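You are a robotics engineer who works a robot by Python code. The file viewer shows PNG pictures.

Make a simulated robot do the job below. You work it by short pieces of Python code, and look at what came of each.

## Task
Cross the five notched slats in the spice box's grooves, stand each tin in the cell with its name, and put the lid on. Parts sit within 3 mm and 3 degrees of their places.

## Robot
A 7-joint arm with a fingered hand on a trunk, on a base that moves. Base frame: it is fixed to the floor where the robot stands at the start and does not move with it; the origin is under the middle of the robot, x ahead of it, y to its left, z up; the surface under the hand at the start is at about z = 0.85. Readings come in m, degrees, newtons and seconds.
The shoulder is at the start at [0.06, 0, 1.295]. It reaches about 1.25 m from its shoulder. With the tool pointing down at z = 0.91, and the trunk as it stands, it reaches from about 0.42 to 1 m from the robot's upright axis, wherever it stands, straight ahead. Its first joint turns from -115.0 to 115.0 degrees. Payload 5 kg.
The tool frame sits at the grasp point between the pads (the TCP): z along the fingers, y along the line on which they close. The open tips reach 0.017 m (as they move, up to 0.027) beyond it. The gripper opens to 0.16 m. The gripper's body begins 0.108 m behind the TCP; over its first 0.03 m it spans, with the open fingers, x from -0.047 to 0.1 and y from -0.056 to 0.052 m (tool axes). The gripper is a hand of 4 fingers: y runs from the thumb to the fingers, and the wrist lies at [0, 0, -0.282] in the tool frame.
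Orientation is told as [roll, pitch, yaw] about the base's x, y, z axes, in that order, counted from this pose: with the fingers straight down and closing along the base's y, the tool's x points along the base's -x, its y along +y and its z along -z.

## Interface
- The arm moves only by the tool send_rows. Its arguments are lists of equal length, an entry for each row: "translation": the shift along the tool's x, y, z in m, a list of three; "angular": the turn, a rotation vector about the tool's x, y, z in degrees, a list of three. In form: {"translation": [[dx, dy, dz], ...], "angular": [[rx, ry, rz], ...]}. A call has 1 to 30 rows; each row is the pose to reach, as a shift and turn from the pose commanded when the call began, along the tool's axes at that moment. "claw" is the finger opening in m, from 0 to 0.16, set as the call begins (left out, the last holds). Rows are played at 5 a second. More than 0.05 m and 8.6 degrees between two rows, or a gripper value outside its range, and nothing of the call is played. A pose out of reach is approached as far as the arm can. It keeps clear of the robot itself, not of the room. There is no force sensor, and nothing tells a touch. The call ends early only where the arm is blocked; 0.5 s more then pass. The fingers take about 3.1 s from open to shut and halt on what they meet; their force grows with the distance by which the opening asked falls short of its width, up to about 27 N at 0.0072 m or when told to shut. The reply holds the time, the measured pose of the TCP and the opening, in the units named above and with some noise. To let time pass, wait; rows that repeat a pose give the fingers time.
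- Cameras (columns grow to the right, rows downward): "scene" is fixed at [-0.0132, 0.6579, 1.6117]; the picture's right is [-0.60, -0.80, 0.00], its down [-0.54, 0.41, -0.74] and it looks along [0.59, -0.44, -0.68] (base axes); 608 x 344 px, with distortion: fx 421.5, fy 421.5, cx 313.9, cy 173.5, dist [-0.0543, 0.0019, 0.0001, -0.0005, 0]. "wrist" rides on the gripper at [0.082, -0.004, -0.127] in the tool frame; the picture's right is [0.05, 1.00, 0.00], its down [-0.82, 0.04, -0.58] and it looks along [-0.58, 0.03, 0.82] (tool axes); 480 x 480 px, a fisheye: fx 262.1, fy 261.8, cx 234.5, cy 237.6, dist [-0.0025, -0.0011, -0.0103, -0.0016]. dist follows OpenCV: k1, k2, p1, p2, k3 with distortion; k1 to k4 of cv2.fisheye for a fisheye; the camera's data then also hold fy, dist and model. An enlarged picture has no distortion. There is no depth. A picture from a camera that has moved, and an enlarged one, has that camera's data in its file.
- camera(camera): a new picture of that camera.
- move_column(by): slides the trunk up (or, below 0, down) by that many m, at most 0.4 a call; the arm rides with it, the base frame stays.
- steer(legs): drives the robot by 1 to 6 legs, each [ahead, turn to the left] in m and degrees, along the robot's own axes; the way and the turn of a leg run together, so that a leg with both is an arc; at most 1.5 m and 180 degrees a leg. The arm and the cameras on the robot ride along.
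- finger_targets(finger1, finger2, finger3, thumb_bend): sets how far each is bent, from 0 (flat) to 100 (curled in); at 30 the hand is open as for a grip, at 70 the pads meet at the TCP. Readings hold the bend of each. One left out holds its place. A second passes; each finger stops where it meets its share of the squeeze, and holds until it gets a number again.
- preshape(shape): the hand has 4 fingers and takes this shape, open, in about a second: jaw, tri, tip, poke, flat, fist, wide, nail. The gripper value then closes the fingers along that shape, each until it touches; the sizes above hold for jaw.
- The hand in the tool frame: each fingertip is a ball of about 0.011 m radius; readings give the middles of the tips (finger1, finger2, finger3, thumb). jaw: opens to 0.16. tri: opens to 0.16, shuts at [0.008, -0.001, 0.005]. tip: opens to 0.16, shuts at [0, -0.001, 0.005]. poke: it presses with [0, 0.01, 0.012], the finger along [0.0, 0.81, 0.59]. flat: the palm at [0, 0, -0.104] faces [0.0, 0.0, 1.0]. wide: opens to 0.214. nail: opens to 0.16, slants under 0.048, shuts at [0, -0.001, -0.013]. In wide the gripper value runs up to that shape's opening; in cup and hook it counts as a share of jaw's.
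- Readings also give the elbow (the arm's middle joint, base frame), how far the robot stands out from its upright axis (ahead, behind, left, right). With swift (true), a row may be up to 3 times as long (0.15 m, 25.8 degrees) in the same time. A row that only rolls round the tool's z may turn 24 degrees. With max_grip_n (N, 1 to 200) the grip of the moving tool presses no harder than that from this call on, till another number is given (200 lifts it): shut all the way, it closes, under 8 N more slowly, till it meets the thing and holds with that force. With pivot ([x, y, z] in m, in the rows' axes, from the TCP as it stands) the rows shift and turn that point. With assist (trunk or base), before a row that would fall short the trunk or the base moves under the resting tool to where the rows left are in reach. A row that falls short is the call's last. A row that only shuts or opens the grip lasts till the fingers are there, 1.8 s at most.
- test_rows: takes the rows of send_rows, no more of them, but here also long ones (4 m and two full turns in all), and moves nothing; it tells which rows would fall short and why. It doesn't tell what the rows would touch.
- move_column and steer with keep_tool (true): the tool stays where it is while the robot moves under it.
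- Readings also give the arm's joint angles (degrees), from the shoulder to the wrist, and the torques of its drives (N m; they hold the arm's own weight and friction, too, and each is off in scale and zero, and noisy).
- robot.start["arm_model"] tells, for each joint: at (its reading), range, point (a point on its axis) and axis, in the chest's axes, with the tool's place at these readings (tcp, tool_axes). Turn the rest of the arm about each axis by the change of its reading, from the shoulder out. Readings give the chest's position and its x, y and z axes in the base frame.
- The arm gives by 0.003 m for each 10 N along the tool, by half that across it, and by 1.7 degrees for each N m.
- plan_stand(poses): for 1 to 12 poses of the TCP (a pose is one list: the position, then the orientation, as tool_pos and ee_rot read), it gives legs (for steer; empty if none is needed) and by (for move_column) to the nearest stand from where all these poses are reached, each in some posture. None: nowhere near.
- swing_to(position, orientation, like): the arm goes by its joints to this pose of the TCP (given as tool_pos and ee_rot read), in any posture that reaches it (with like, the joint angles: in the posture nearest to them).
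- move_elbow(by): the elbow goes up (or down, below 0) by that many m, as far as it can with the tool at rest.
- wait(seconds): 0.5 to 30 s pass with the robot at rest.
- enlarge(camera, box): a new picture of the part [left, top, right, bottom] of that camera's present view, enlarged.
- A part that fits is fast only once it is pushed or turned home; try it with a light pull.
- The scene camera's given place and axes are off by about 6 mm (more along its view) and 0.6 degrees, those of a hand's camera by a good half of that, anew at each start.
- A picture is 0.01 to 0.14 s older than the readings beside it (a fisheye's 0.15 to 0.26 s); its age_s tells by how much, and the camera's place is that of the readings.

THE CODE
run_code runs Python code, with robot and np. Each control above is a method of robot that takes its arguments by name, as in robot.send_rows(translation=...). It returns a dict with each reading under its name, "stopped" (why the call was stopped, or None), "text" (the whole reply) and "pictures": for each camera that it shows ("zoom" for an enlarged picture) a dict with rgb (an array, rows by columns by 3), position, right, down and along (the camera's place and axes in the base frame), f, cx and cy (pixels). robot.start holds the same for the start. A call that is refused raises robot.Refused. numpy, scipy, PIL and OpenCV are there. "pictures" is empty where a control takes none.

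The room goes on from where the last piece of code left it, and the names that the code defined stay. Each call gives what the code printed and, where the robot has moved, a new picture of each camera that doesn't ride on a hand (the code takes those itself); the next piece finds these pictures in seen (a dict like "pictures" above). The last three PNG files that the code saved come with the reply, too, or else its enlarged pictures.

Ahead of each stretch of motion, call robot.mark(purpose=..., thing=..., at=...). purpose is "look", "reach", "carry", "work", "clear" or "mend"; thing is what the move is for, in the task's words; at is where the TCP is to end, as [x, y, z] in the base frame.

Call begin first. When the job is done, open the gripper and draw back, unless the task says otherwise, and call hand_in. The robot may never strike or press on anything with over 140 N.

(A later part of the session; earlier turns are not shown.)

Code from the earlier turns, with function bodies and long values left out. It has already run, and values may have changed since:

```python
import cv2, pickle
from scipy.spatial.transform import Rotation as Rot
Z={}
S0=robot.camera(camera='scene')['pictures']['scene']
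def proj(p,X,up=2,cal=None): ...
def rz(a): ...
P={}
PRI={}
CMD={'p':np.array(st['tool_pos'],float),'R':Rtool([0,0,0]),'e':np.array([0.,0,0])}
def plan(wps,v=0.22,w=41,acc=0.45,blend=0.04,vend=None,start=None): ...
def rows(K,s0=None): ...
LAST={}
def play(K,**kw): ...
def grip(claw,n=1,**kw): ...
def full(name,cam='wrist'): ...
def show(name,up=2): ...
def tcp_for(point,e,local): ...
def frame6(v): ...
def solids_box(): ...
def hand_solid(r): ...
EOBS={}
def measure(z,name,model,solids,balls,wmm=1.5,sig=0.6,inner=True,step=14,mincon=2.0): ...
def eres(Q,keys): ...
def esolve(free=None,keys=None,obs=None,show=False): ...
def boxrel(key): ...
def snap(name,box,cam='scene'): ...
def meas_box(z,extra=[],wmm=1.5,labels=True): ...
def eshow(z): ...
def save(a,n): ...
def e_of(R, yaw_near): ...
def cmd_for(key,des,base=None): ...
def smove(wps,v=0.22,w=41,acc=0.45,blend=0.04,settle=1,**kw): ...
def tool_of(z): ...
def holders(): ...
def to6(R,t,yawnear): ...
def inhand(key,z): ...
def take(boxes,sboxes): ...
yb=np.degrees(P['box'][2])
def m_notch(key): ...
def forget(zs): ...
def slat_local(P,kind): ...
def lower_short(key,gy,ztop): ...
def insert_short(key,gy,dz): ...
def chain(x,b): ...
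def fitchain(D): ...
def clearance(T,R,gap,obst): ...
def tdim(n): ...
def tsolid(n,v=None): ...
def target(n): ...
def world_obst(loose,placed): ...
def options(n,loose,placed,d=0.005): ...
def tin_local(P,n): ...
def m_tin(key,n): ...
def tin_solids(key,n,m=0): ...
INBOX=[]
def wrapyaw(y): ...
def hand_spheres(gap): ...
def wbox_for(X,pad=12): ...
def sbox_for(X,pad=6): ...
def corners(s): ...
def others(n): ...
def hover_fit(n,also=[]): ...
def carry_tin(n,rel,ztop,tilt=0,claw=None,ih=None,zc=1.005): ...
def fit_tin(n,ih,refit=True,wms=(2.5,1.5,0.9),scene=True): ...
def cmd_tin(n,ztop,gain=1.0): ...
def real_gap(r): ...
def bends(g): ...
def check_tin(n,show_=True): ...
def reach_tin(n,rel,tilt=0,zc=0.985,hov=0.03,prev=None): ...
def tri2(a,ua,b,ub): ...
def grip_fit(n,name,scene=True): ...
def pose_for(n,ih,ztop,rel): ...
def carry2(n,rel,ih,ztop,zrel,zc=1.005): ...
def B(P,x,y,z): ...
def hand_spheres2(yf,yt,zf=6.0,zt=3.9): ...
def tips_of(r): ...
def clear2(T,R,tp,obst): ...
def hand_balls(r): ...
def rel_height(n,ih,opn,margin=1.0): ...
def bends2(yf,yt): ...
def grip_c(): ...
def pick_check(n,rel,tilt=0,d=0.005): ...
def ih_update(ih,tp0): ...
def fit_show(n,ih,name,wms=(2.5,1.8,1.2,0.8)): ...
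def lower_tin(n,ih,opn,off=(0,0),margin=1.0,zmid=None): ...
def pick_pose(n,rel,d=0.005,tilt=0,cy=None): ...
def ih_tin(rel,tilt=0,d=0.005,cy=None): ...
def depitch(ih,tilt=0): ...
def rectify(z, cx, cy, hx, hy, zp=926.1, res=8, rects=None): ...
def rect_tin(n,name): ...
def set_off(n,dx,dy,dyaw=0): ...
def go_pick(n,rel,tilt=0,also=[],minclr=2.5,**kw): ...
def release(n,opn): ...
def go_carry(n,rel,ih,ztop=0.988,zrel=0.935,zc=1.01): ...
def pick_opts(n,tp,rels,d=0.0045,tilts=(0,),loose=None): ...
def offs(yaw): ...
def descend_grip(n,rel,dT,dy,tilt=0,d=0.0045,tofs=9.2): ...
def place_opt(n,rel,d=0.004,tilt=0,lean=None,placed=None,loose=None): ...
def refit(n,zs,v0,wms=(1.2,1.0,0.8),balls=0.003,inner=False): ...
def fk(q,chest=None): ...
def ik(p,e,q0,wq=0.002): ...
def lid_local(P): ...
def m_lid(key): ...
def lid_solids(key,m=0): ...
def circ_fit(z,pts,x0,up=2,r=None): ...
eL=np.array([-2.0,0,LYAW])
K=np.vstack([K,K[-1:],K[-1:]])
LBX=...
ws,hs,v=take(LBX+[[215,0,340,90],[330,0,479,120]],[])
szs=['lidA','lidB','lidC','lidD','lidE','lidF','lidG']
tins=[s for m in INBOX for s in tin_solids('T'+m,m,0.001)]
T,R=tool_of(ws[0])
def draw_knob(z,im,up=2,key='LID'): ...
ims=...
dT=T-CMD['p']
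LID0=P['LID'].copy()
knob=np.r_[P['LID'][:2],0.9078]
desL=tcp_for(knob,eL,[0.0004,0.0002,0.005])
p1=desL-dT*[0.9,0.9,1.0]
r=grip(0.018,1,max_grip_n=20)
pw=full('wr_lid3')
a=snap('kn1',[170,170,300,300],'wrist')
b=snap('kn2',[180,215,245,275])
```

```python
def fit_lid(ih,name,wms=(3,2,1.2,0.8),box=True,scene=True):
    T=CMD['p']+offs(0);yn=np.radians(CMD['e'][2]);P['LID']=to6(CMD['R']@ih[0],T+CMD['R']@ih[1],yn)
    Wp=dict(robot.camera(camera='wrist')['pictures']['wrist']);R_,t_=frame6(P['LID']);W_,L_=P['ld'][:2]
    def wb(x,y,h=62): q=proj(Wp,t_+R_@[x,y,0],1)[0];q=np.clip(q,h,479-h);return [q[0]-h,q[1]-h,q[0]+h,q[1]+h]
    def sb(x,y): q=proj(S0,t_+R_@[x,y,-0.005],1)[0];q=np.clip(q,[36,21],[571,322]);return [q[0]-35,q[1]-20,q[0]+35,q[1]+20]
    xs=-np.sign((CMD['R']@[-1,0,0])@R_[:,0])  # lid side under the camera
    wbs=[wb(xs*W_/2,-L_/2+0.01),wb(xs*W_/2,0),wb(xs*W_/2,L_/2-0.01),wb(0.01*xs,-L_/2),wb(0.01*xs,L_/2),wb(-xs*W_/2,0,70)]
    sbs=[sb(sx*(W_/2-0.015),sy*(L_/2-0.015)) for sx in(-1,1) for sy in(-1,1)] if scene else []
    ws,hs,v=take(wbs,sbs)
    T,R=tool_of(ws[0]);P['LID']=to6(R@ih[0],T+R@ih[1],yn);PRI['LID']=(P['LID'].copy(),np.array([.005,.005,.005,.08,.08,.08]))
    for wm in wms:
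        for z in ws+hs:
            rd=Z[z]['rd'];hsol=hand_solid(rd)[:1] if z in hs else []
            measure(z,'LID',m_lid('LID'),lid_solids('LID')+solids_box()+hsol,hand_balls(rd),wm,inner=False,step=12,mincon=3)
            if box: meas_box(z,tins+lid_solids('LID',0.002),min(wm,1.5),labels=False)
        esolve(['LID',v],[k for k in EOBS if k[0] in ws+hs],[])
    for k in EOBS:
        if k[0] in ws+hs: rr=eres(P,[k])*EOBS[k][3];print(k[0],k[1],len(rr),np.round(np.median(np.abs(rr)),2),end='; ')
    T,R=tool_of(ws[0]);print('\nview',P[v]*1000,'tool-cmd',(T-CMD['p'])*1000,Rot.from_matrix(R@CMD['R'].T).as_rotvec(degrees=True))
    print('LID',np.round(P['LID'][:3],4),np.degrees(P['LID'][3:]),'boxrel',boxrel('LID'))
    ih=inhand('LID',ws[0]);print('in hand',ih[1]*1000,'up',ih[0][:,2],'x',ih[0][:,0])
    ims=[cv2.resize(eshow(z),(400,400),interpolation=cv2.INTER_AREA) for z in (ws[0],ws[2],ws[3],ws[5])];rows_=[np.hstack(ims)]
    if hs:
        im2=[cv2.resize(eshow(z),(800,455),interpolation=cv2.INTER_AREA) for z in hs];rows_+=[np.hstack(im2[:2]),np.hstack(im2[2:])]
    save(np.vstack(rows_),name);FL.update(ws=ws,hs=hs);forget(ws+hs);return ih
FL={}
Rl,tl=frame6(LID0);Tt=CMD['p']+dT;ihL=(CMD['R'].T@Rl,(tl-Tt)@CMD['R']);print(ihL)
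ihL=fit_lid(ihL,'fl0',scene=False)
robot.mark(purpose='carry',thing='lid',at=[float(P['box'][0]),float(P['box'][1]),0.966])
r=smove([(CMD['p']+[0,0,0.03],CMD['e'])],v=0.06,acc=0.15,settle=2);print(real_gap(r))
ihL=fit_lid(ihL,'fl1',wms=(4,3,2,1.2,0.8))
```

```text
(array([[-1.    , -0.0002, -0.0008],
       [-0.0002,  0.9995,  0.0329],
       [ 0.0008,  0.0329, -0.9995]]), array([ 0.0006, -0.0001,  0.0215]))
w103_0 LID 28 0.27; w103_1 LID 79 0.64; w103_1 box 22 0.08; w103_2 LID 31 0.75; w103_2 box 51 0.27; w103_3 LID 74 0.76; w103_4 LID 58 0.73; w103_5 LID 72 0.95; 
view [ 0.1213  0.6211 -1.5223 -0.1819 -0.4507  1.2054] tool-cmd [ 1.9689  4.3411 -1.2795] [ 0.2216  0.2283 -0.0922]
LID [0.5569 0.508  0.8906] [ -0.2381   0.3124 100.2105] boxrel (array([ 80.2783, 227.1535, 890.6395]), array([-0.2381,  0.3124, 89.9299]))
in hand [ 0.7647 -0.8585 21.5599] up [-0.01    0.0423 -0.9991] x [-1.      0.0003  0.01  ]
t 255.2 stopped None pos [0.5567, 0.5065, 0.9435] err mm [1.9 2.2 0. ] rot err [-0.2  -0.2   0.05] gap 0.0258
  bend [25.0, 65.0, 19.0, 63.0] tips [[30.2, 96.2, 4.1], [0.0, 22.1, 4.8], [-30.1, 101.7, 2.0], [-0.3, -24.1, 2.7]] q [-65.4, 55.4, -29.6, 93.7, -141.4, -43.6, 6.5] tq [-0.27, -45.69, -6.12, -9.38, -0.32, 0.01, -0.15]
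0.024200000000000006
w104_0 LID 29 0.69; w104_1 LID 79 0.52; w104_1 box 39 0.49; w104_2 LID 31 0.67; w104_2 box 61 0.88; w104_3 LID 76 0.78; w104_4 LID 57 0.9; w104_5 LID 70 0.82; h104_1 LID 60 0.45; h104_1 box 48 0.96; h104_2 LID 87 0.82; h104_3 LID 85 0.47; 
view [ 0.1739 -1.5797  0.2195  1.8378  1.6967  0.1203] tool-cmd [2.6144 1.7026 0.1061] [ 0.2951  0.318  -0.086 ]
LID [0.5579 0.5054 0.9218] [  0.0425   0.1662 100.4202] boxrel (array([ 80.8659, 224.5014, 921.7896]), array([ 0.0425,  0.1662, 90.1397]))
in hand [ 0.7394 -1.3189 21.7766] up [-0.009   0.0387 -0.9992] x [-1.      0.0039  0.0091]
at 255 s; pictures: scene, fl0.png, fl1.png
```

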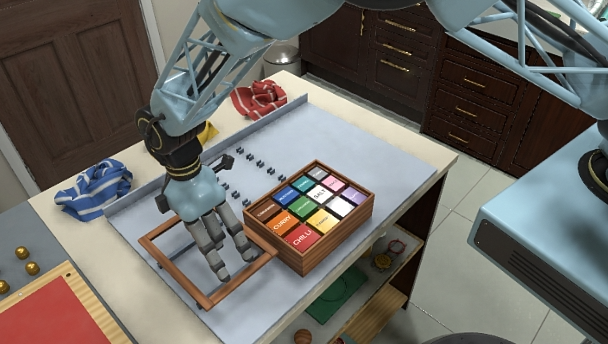

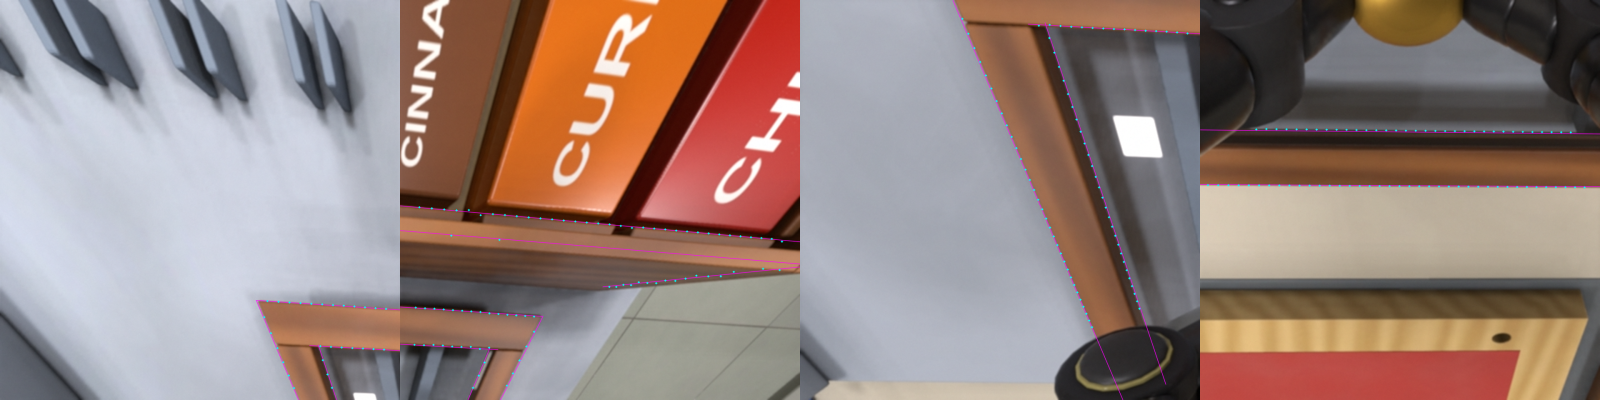

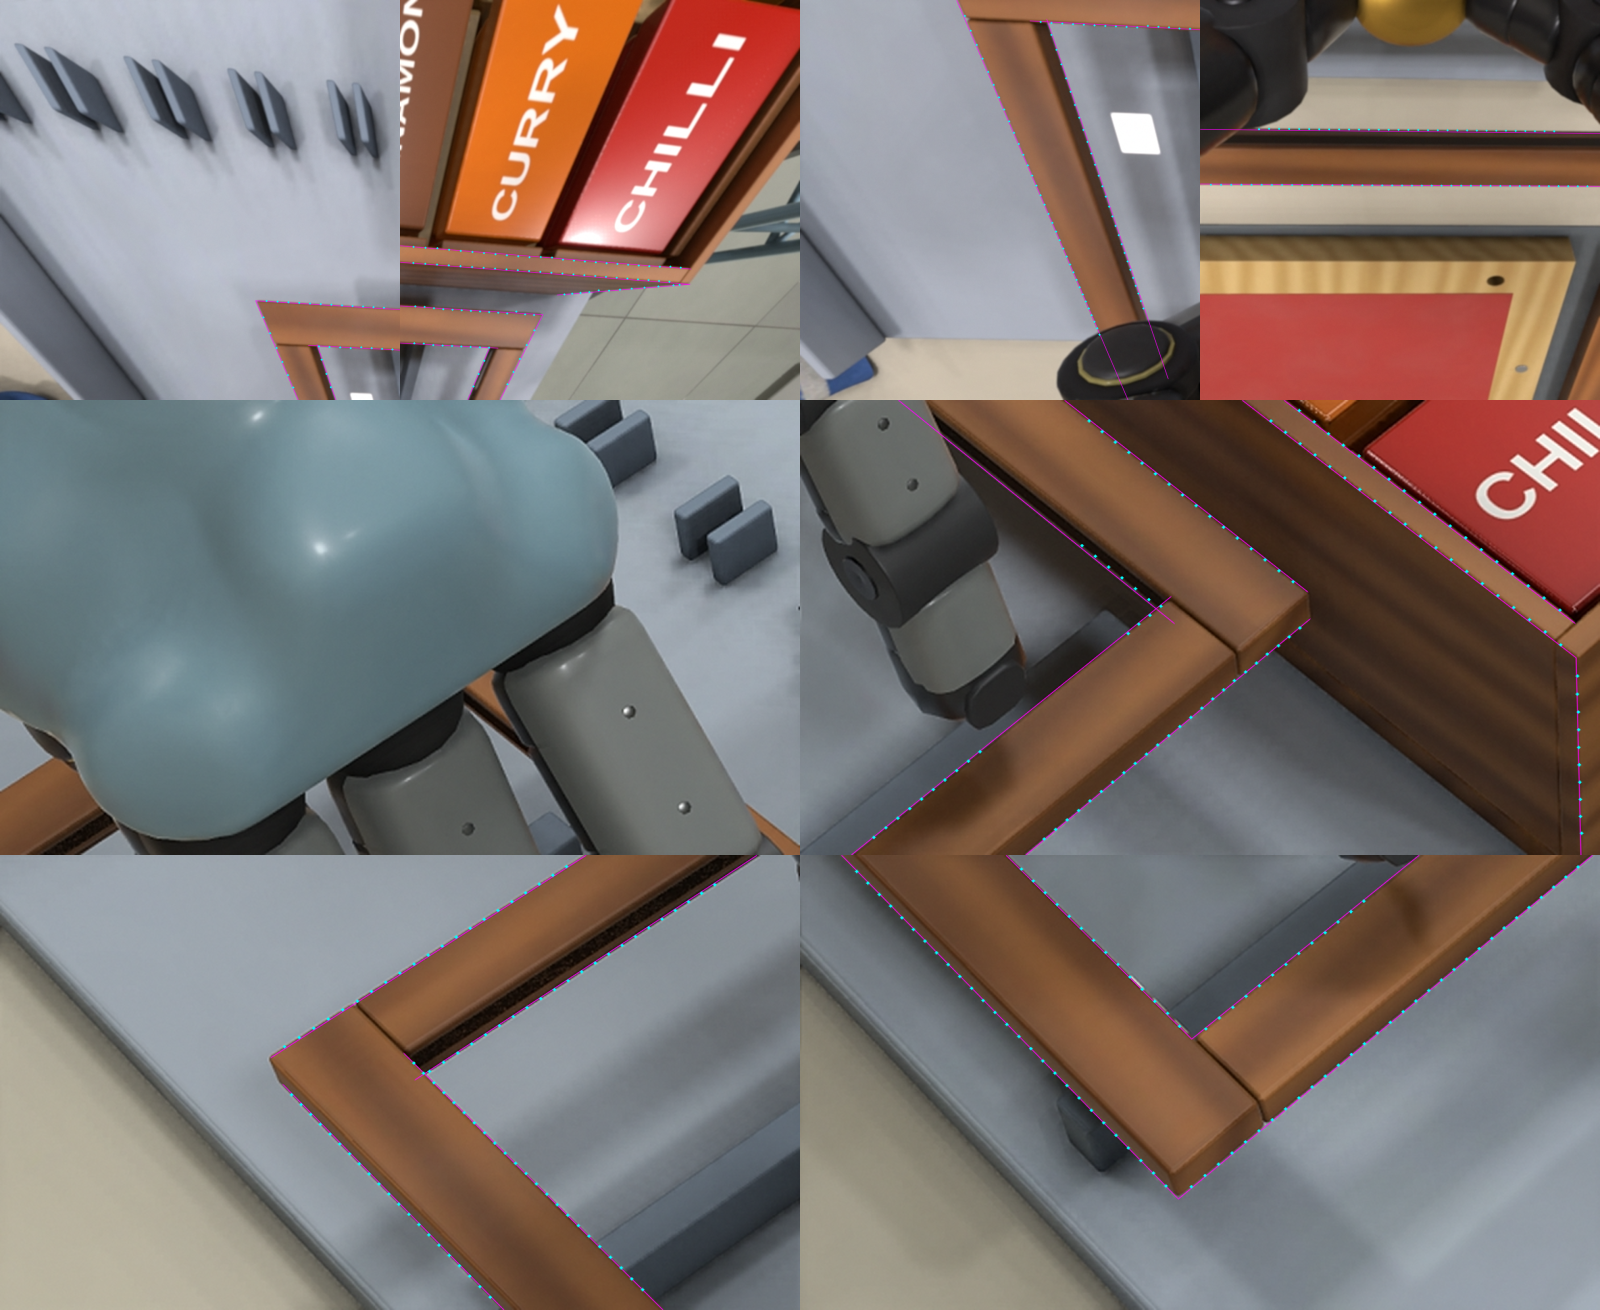

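```python
ZL=P['boxd'][2]+P['ld'][2];print('seated top',ZL)
def lid_pose(ih,ztop):
    Rt=rz(P['box'][2])@ih[0].T;e=e_of(Rt,yb);return np.r_[P['box'][:2],ztop]-Rt@ih[1]-offs(0),e
hov,e2=lid_pose(ihL,ZL+0.016);p0=CMD['p'].copy();e0=CMD['e'].copy();zc=1.003
K=plan([([p0[0],p0[1],zc],e0),([hov[0],hov[1],zc],e2),(hov,e2)],v=0.18,w=38,acc=0.25,blend=[(0.016,0.025),(0.02,zc-hov[2]-0.002)]);K=np.vstack([K,K[-1:],K[-1:]])
print(np.round(K,3));tr=robot.test_rows(**rows(K))['text'];print(tr);assert tr.startswith('every row')
r=play(K);print(real_gap(r),r['elbow'])
ihL=fit_lid(ihL,'fl2',wms=(3,2,1.2,0.8))
```

```text
seated top 0.9448290330803158
[[  0.555   0.504   0.949  -2.      0.    100.262]
 [  0.555   0.504   0.964  -2.      0.    100.262]
 [  0.555   0.504   0.989  -2.     -0.    100.229]
 [  0.552   0.487   1.003  -2.016  -0.037  93.751]
 [  0.549   0.468   1.003  -2.034  -0.079  86.293]
 [  0.546   0.448   1.003  -2.052  -0.122  78.835]
 [  0.543   0.429   1.003  -2.07   -0.164  71.378]
 [  0.54    0.409   1.003  -2.088  -0.207  63.92 ]
 [  0.537   0.39    1.003  -2.106  -0.249  56.462]
 [  0.534   0.371   1.003  -2.124  -0.292  49.005]
 [  0.531   0.351   1.003  -2.142  -0.334  41.547]
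 [  0.528   0.332   1.003  -2.16   -0.377  34.089]
 [  0.525   0.312   1.003  -2.179  -0.419  26.65 ]
 [  0.522   0.295   1.003  -2.194  -0.456  20.131]
 [  0.52    0.282   1.002  -2.207  -0.485  15.035]
 [  0.518   0.272   0.997  -2.216  -0.506  11.363]
 [  0.518   0.269   0.987  -2.219  -0.513  10.07 ]
 [  0.518   0.269   0.983  -2.219  -0.513  10.046]
 [  0.518   0.269   0.983  -2.219  -0.513  10.046]
 [  0.518   0.269   0.983  -2.219  -0.513  10.046]]
every row is in reach
fingertips at the last pose, as now bent (base frame): [[0.472, 0.36, 0.982], [0.515, 0.291, 0.978], [0.531, 0.376, 0.985], [0.522, 0.247, 0.979]]
t 259.5 stopped None pos [0.5184, 0.2703, 0.9841] err mm [0.5 1.4 1. ] rot err [ 0.02 -0.1   0.23] gap 0.0258
  bend [25.0, 65.0, 19.0, 63.0] tips [[30.2, 96.2, 4.1], [0.0, 22.1, 4.8], [-30.1, 101.7, 2.0], [-0.3, -24.1, 2.7]] q [-66.8, 45.2, -45.2, 124.2, -117.1, -36.7, 55.0] tq [1.46, -34.44, -8.26, -6.93, -0.02, 0.31, -0.01]
0.024200000000000006 [0.2365, 0.3345, 1.6252]
w105_0 LID 30 0.44; w105_1 LID 78 0.96; w105_2 LID 31 0.35; w105_3 LID 75 0.38; w105_3 box 2 1.34; w105_4 LID 56 0.44; w105_4 box 2 1.05; w105_5 LID 70 1.13; w105_5 box 26 0.32; h105_0 LID 95 0.4; h105_0 box 40 0.3; h105_1 LID 88 0.18; h105_1 box 102 0.83; h105_2 LID 23 0.35; h105_3 LID 37 0.26; h105_3 box 37 0.71; 
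view [-0.778  -0.6115 -0.7383  1.0882 -0.7333 -1.9208] tool-cmd [1.9314 1.4448 0.3363] [ 0.0258 -0.1339 -0.3369]
LID [0.5191 0.2698 0.9615] [ 0.0045 -0.3163 10.196 ] boxrel (array([  0.596 ,  -0.4029, 961.4832]), array([ 0.0045, -0.3163, -0.0846]))
in hand [ 1.0486 -1.2199 21.958 ] up [-0.0058  0.0386 -0.9992] x [-0.9999  0.0084  0.0061]
at 260 s; pictures: scene, fl2.png
```

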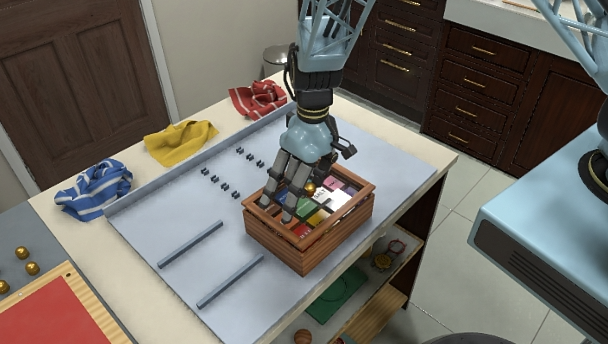

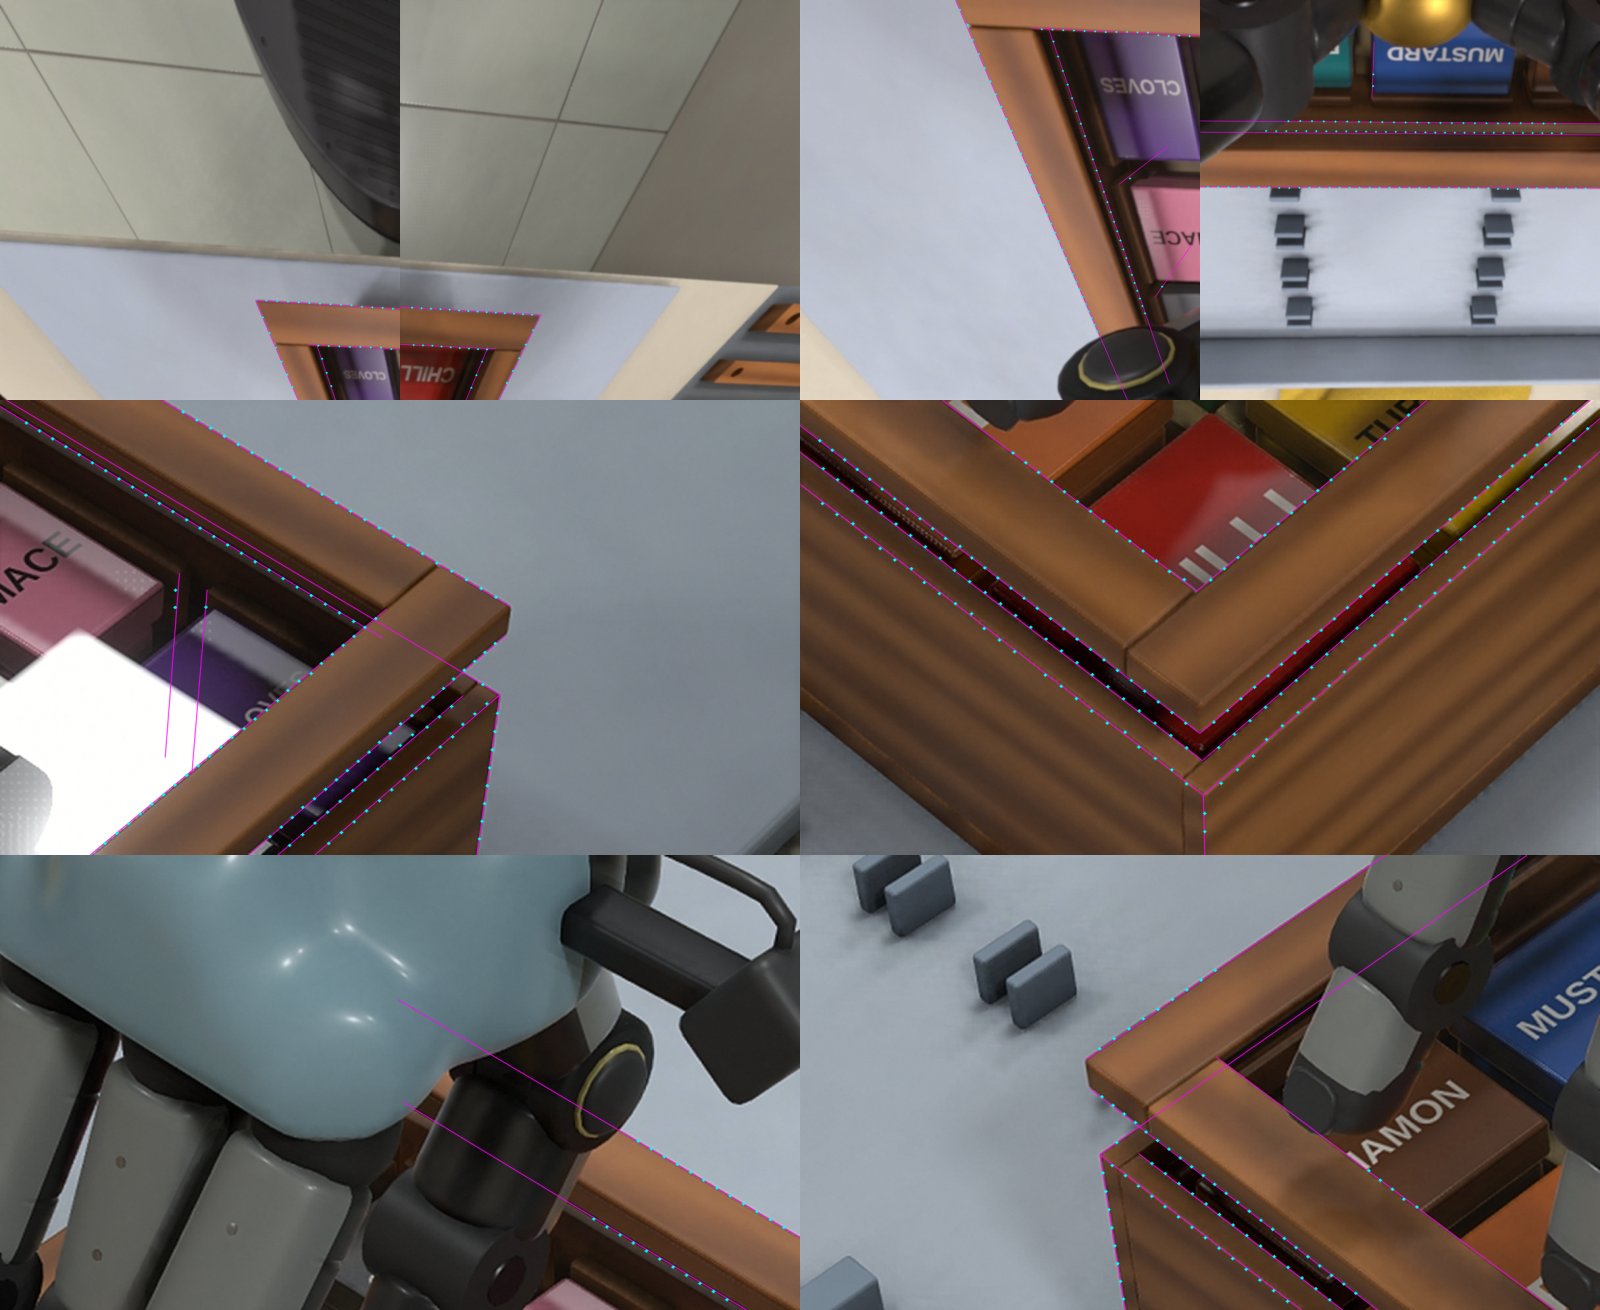

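```python
set_off('CARDAMOM',1.5,-0.9,-0.4);set_off('TURMERIC',-0.1,0.4,-0.1)
def view_by_tins(name):
    ws,hs,v=take([[120,90,250,220],[220,90,350,220],[170,150,300,280]],[])
    for wm in (2,1.2,0.8):
        for z in ws:
            for n in INBOX:
                S=[s for m in INBOX for s in tin_solids('T'+m,m)]+lid_solids('LID',0.002)+solids_box()
                bl=hand_balls(LAST)+[(P['LID'][:3]+[0,0,0.012],0.019)]
                measure(z,'T'+n,m_tin('T'+n,n),S,bl,wm,inner=False,step=14,mincon=4)
        esolve([v],[k for k in EOBS if k[0] in ws],[])
    rr=np.concatenate([eres(P,[k])*EOBS[k][3] for k in EOBS if k[0] in ws]);T,R=tool_of(ws[0])
    print(len(rr),np.median(np.abs(rr)),'tool-cmd',(T-CMD['p'])*1000,Rot.from_matrix(R@CMD['R'].T).as_rotvec(degrees=True))
    P['LID2']=to6(R@ihL[0],T+R@ihL[1],P['box'][2]);print('lid by tins',boxrel('LID2'))
    save(np.hstack([cv2.resize(eshow(z),(720,720),interpolation=cv2.INTER_AREA) for z in ws[:2]]),name);forget(ws)
view_by_tins('vt1')
```

```text
395 0.6492819604429769 tool-cmd [1.539 1.926 0.357] [-0.343  -0.1494 -0.1011]
lid by tins (array([  0.2778,  -0.0032, 961.5073]), array([-0.3613, -0.2645,  0.1517]))
at 260 s; pictures: vt1.png
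```

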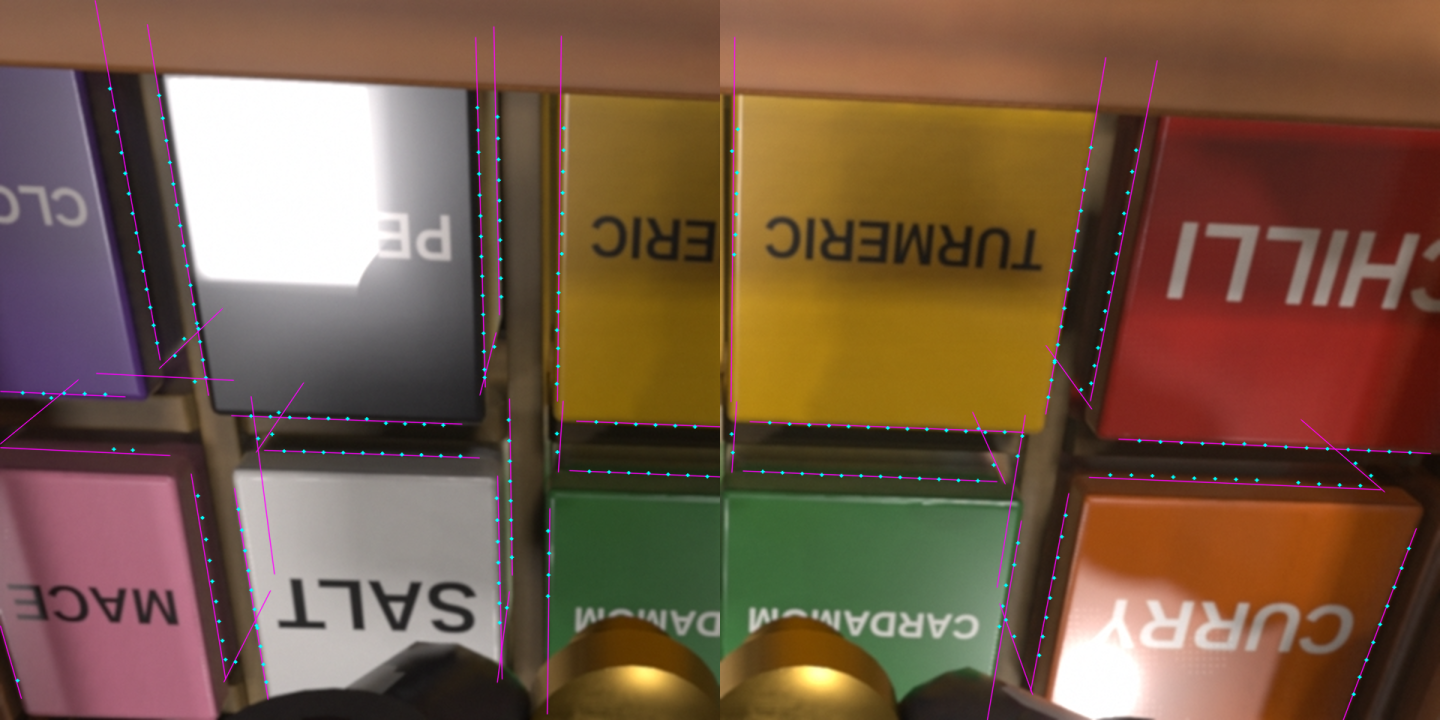

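```python
P['LID']=(P['LID']+P['LID2'])/2;print(boxrel('LID'))
tg=np.r_[P['box'][:2],ZL+0.0125,0,0,P['box'][2]];pa,ea=cmd_for('LID',tg);tg[2]=ZL+0.0004;pb,eb=cmd_for('LID',tg)
print((pa-CMD['p'])*1000,(pb-CMD['p'])*1000,ea-CMD['e'])
r=smove([(pa,ea),(pb,eb)],v=0.018,w=5,acc=0.08,blend=0.001,settle=2);print(real_gap(r))
ihL=fit_lid(ihL,'fl3',wms=(3,2,1.2,0.8))
```

```text
(array([  0.4369,  -0.2031, 961.4953]), array([-0.1784, -0.2904,  0.0336]))
[-0.3468  0.0757 -4.1634] [ -0.3468   0.0757 -16.2634] [-0.177   0.2913 -0.04  ]
t 261.2 stopped None pos [0.5186, 0.2708, 0.9676] err mm [1.1 1.8 0.7] rot err [-0.3  -0.09  0.2 ] gap 0.0258
  bend [25.0, 65.0, 19.0, 63.0] tips [[30.2, 96.2, 4.1], [0.0, 22.1, 4.8], [-30.1, 101.7, 2.0], [-0.3, -24.1, 2.7]] q [-65.1, 46.6, -43.4, 123.9, -115.0, -36.0, 53.1] tq [-0.3, -34.66, -9.08, -5.27, -0.02, 0.28, -0.09]
0.024200000000000006
w107_0 LID 30 0.38; w107_1 LID 78 0.81; w107_2 LID 31 0.24; w107_3 LID 75 0.25; w107_4 LID 58 0.32; w107_4 box 1 0.82; w107_5 LID 70 0.64; w107_5 box 4 0.8; h107_0 LID 95 0.47; h107_0 box 12 0.13; h107_1 LID 90 0.76; h107_1 box 5 0.61; h107_2 LID 25 0.51; h107_3 LID 36 0.87; h107_3 box 12 0.09; 
view [-0.1573  0.9151 -0.7009  0.0051  0.5121 -0.6617] tool-cmd [1.9118 1.4517 0.0016] [ 0.1416 -0.0038 -0.2848]
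LID [0.5185 0.2701 0.945 ] [ 0.0005  0.0155 10.1771] boxrel (array([  0.0962,   0.0118, 944.9518]), array([ 0.0005,  0.0155, -0.1035]))
in hand [ 1.0518 -1.0707 21.9023] up [-0.0046  0.0442 -0.999 ] x [-1.      0.0078  0.005 ]
at 261 s; pictures: scene, fl3.png
```

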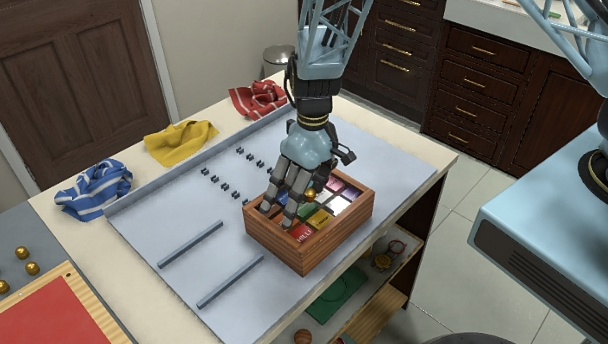

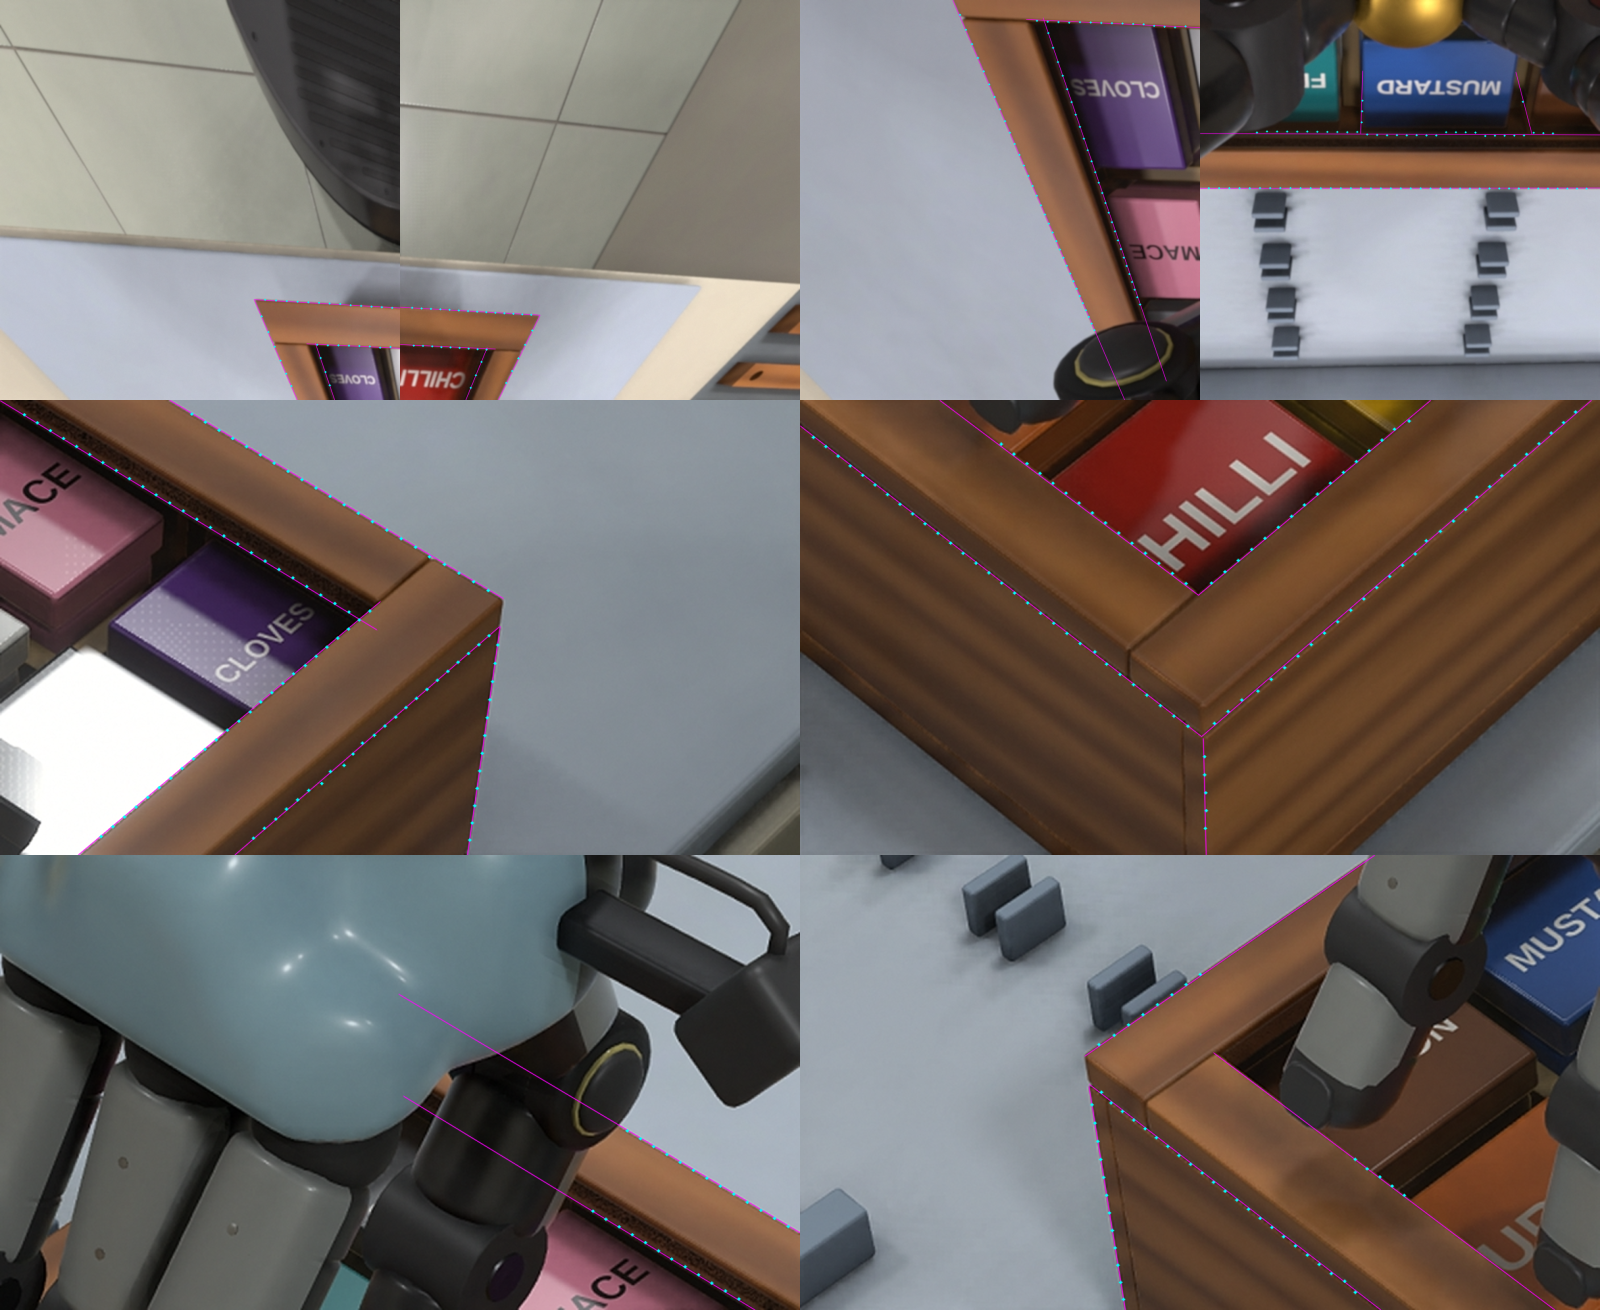

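```python
robot.mark(purpose='work',thing='lid',at=[float(x) for x in CMD['p']-[0,0,0.003]])
ps_=CMD['p'].copy();e_=CMD['e'].copy()
r=play(np.array([np.r_[ps_-[0,0,d_],e_] for d_ in (0.0012,0.0024,0.003)]));print(real_gap(r))
ihL=fit_lid((ihL[0],ihL[1]-[0,0,0.001]),'fl4',wms=(3,2,1.2,0.8))
```

```text
t 262.0 stopped None pos [0.5179, 0.2694, 0.9654] err mm [0.4 0.4 1.5] rot err [-0.3  -0.19  0.19] gap 0.0259
  bend [25.0, 65.0, 19.0, 63.0] tips [[30.2, 96.2, 4.1], [0.0, 22.1, 4.8], [-30.1, 101.7, 2.0], [-0.3, -24.1, 2.7]] q [-65.0, 46.7, -43.2, 123.9, -114.8, -35.9, 53.0] tq [-0.44, -31.7, -6.95, -6.16, -0.11, 0.22, 0.04]
0.024200000000000006
w108_0 LID 30 0.34; w108_1 LID 79 0.75; w108_2 LID 31 0.29; w108_3 LID 72 0.22; w108_4 LID 57 0.33; w108_4 box 1 0.69; w108_5 LID 52 0.52; w108_5 box 4 0.54; h108_0 LID 94 0.46; h108_0 box 12 0.13; h108_1 LID 87 0.7; h108_1 box 6 0.48; h108_2 LID 23 0.45; h108_3 LID 38 0.07; h108_3 box 12 0.08; 
view [ 0.1074 -0.3281 -0.4725 -0.2743 -0.6553 -0.5273] tool-cmd [1.9183 1.5248 2.3251] [ 0.1411 -0.0699 -0.2718]
LID [0.5186 0.2701 0.9448] [ 0.0345 -0.0338 10.2223] boxrel (array([  0.1736,  -0.0141, 944.7987]), array([ 0.0345, -0.0338, -0.0583]))
in hand [ 1.0149 -1.1389 21.3745] up [-0.0049  0.0434 -0.999 ] x [-1.      0.0084  0.0053]
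at 262 s; pictures: scene, fl4.png
```

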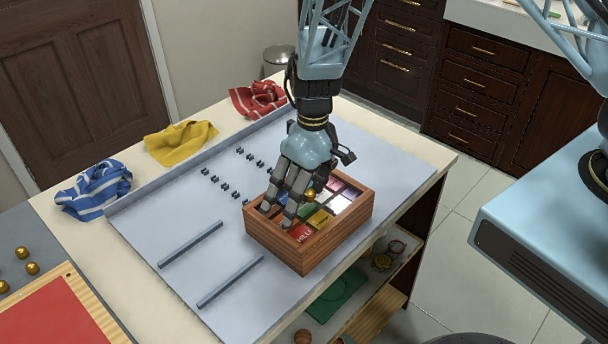

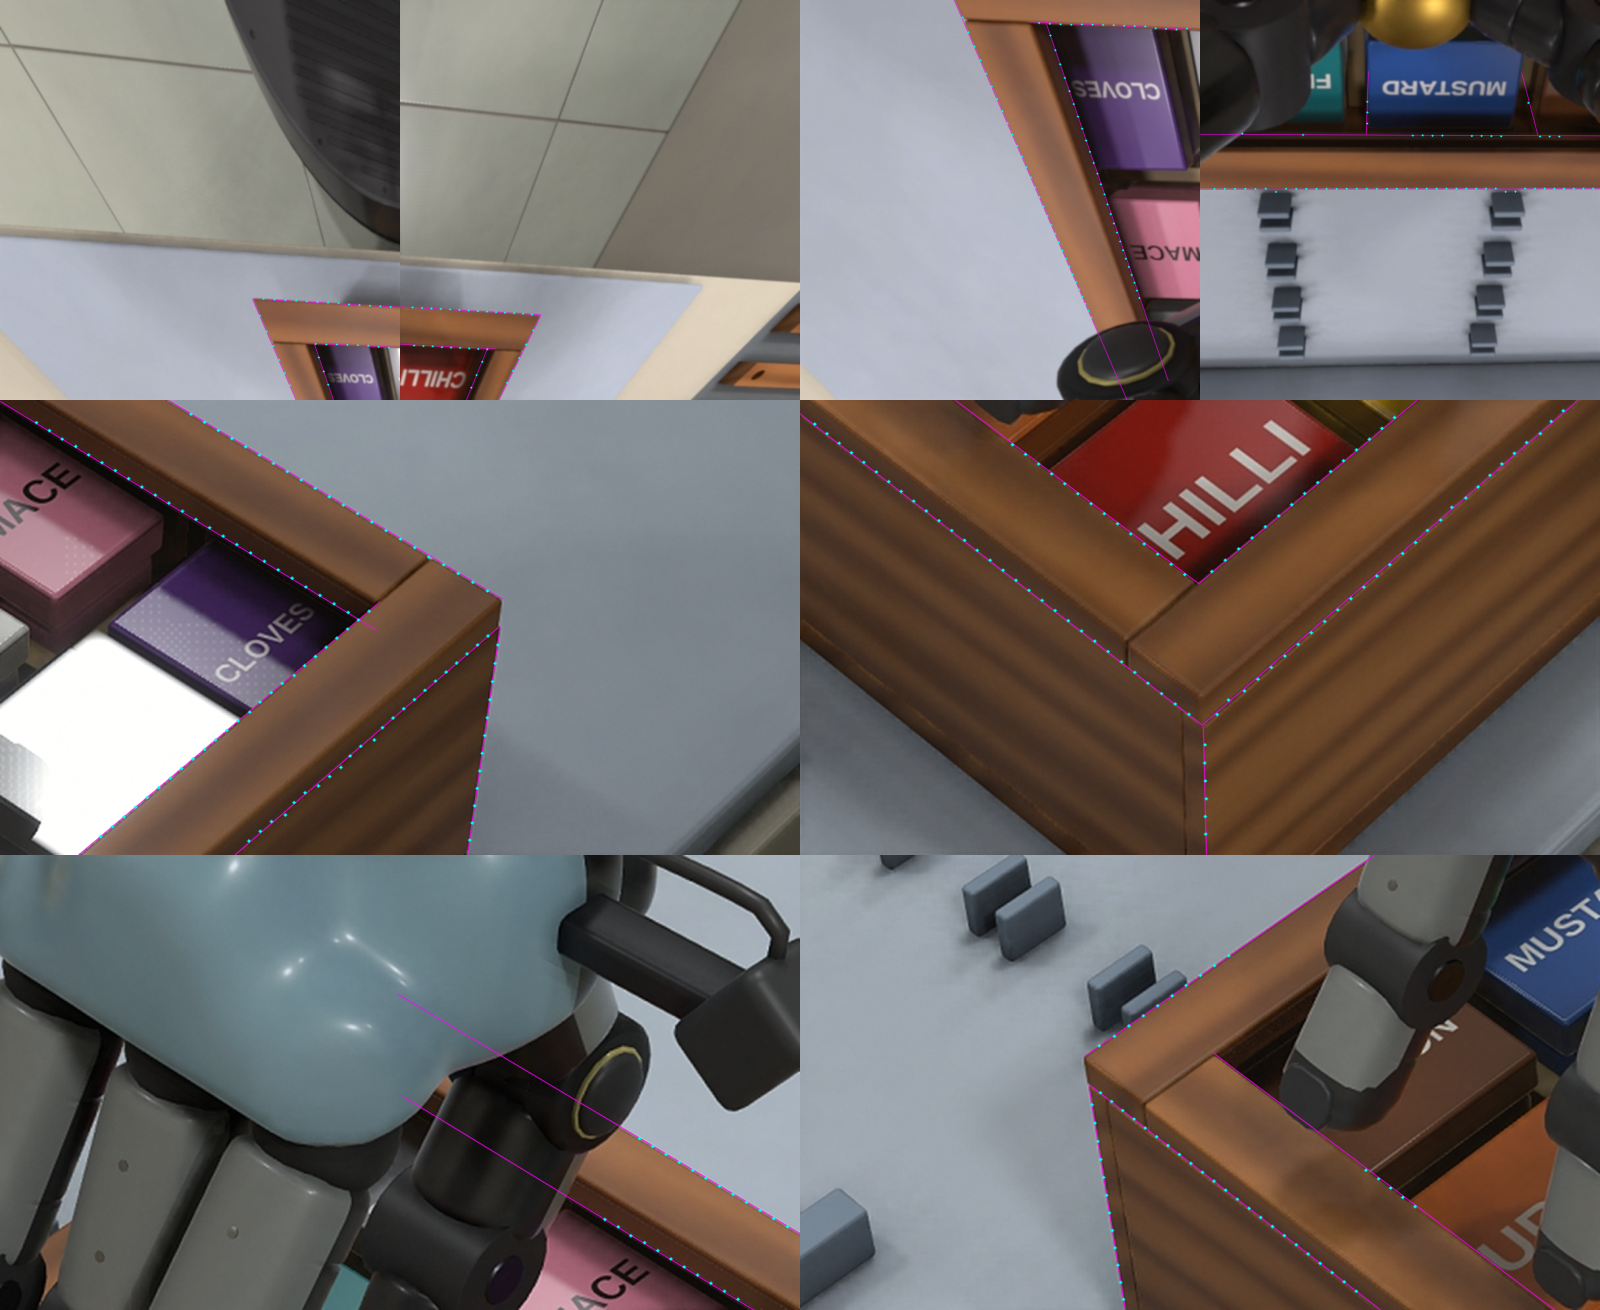

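```python
end=np.array([0.55,0.06,1.12])
robot.mark(purpose='clear',thing='lid',at=[float(x) for x in end])
r=play(np.array([np.r_[ps_-[0,0,d_],e_] for d_ in (0.002,0.001,0.0005)]),claw=0.045);print(real_gap(r))
assert real_gap(r)>0.034
K=plan([([ps_[0],ps_[1],1.06],e_),(end,[0,0,10])],v=0.22,w=40,acc=0.35,blend=[(0.05,0.08)])
tr=robot.test_rows(**rows(K))['text'];print(tr);assert tr.startswith('every row')
r=play(K,claw=0.10);print(r['elbow'])
snap('boxC',[236,148,384,280]);show('boxC',2)
save(rectify('boxC',0,0,100,128,res=5),'rc_boxC')
```

```text
t 264.0 stopped None pos [0.5178, 0.2698, 0.9674] err mm [0.3 0.8 1. ] rot err [-0.3  -0.09  0.2 ] gap 0.0473
  bend [2.0, 59.0, 2.0, 58.0] tips [[30.5, 124.5, -15.0], [-0.7, 33.2, 6.1], [-29.4, 124.8, -14.5], [0.5, -34.9, 3.3]] q [-65.1, 46.6, -43.3, 124.0, -114.9, -36.0, 53.0] tq [0.84, -32.82, -8.55, -5.01, -0.25, 0.27, 0.04]
0.046099999999999995
every row is in reach
fingertips at the last pose, as now bent (base frame): [[0.499, 0.178, 1.134], [0.544, 0.094, 1.113], [0.558, 0.189, 1.134], [0.556, 0.027, 1.115]]
t 266.6 stopped None pos [0.5495, 0.0621, 1.1199] err mm [-0.5  2.1 -0.1] rot err [-0.3 -0.1  0.4] gap 0.0979
  bend [2.0, 45.0, 2.0, 46.0] tips [[30.5, 124.5, -15.0], [-0.1, 59.6, 6.8], [-29.4, 124.8, -14.5], [0.0, -61.7, 3.6]] q [-58.8, 32.8, -63.0, 127.3, -136.9, -45.4, 47.1] tq [1.02, -25.22, -7.32, -8.73, -0.28, 0.31, 0.08]
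[0.239, 0.2258, 1.7037]
at 267 s; pictures: scene, boxC.png, rc_boxC.png
```

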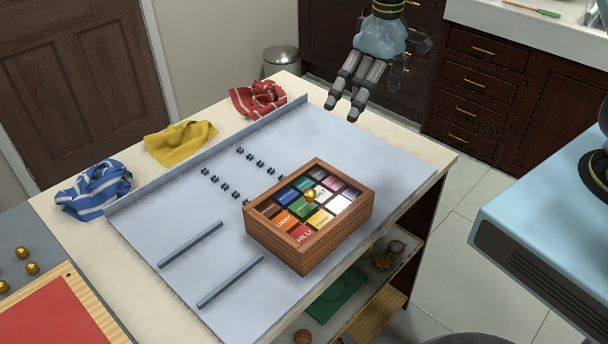

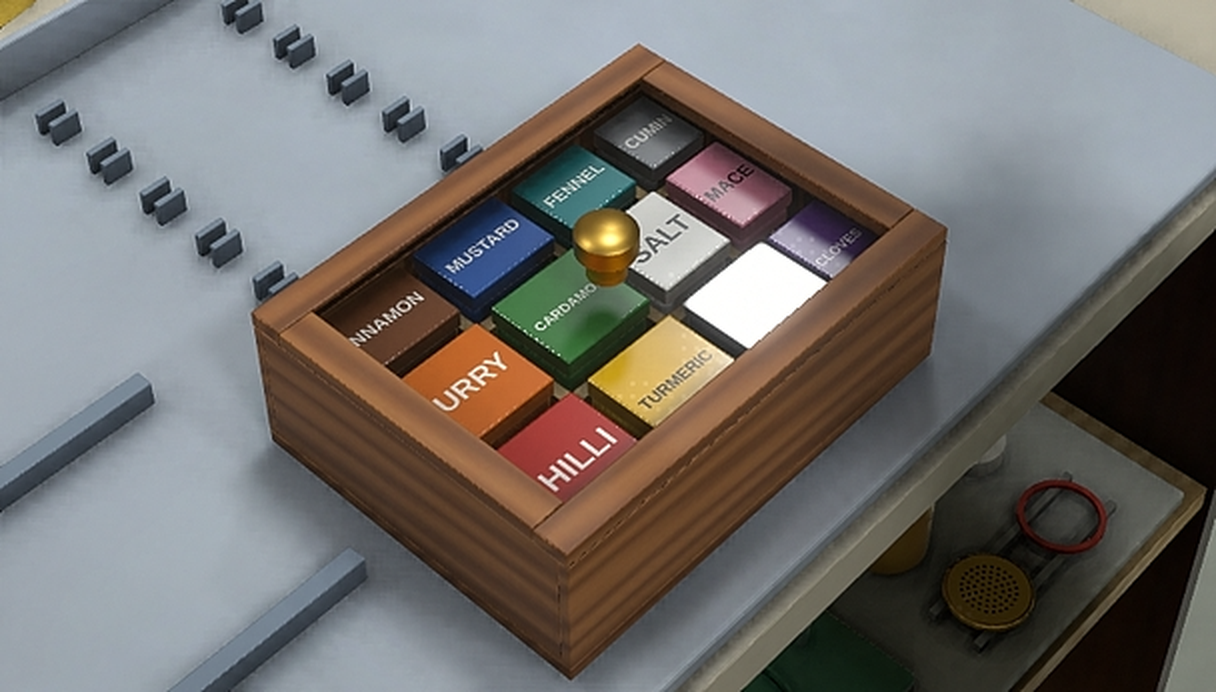

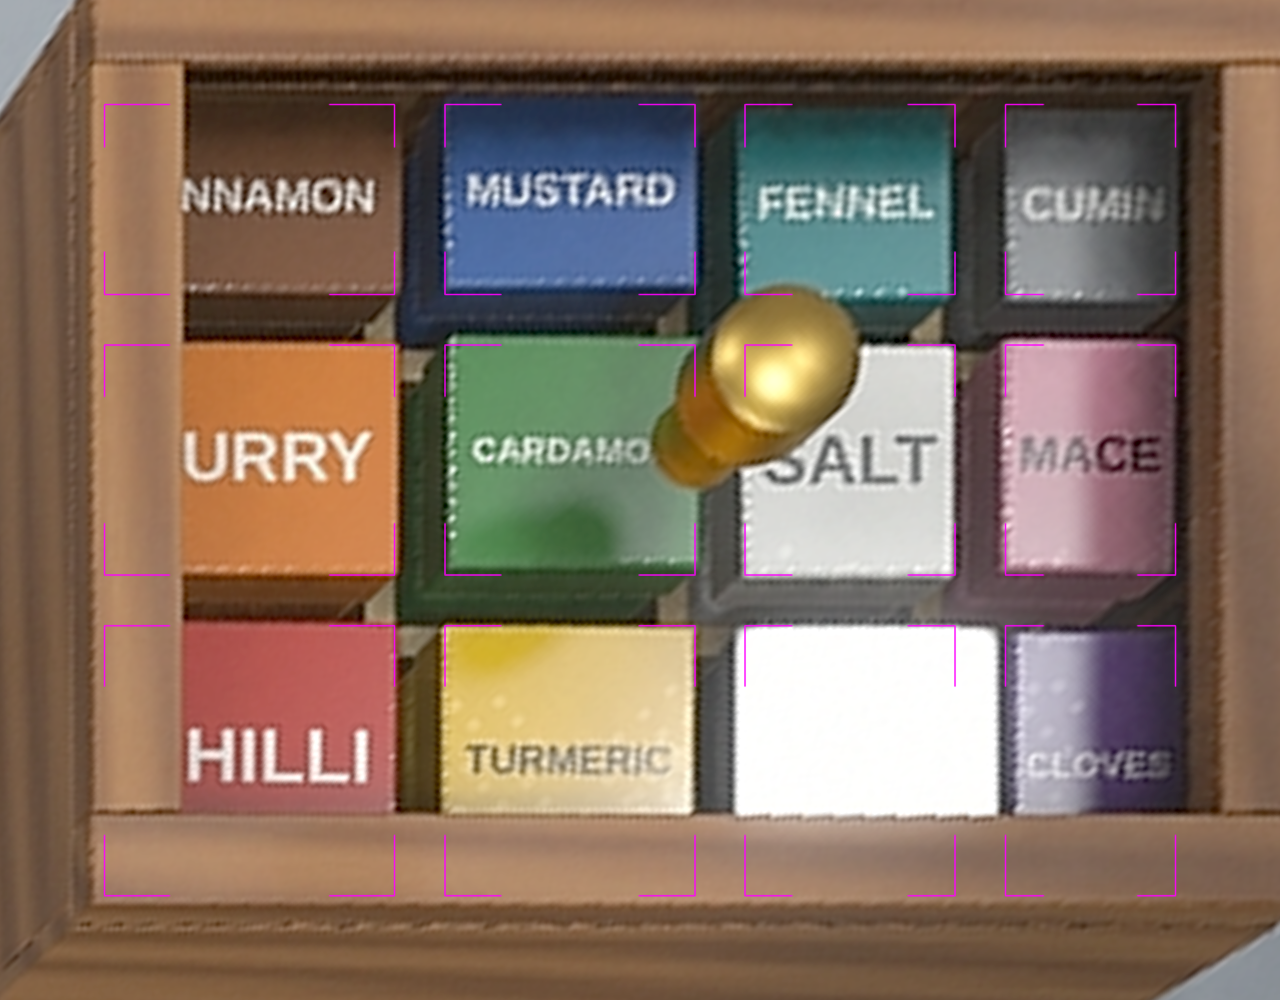

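```python
R_,t_=frame6(P['LID']);hs=[]
for i,(sx,sy) in enumerate([(-1,-1),(-1,1),(1,-1),(1,1)]):
    q=proj(S0,t_+R_@[sx*0.075,sy*0.104,-0.01],1)[0];hs.append('fin%d'%i);snap(hs[-1],[q[0]-35,q[1]-20,q[0]+35,q[1]+20])
PRI['LID']=(P['LID'].copy(),np.array([.005,.005,.002,.03,.03,.05]))
for wm in (2,1.2,0.8):
    for z in hs: measure(z,'LID',m_lid('LID'),lid_solids('LID')+solids_box(),[],wm,inner=False,step=12,mincon=3)
    esolve(['LID'],[k for k in EOBS if k[0] in hs],[])
print('lid vs box',boxrel('LID'),'seated top',ZL*1000);forget(hs)
now=full('sc_end','scene')['rgb'];st=robot.start['pictures']['scene']['rgb']
save(np.hstack([st,now]),'start_end')
full('wr_end');show('wr_end',2)
```

```text
lid vs box (array([  0.151 ,   0.0574, 944.8302]), array([ 0.0503, -0.0897, -0.0175])) seated top 944.8290330803159
at 267 s; pictures: start_end.png, wr_end.png
```

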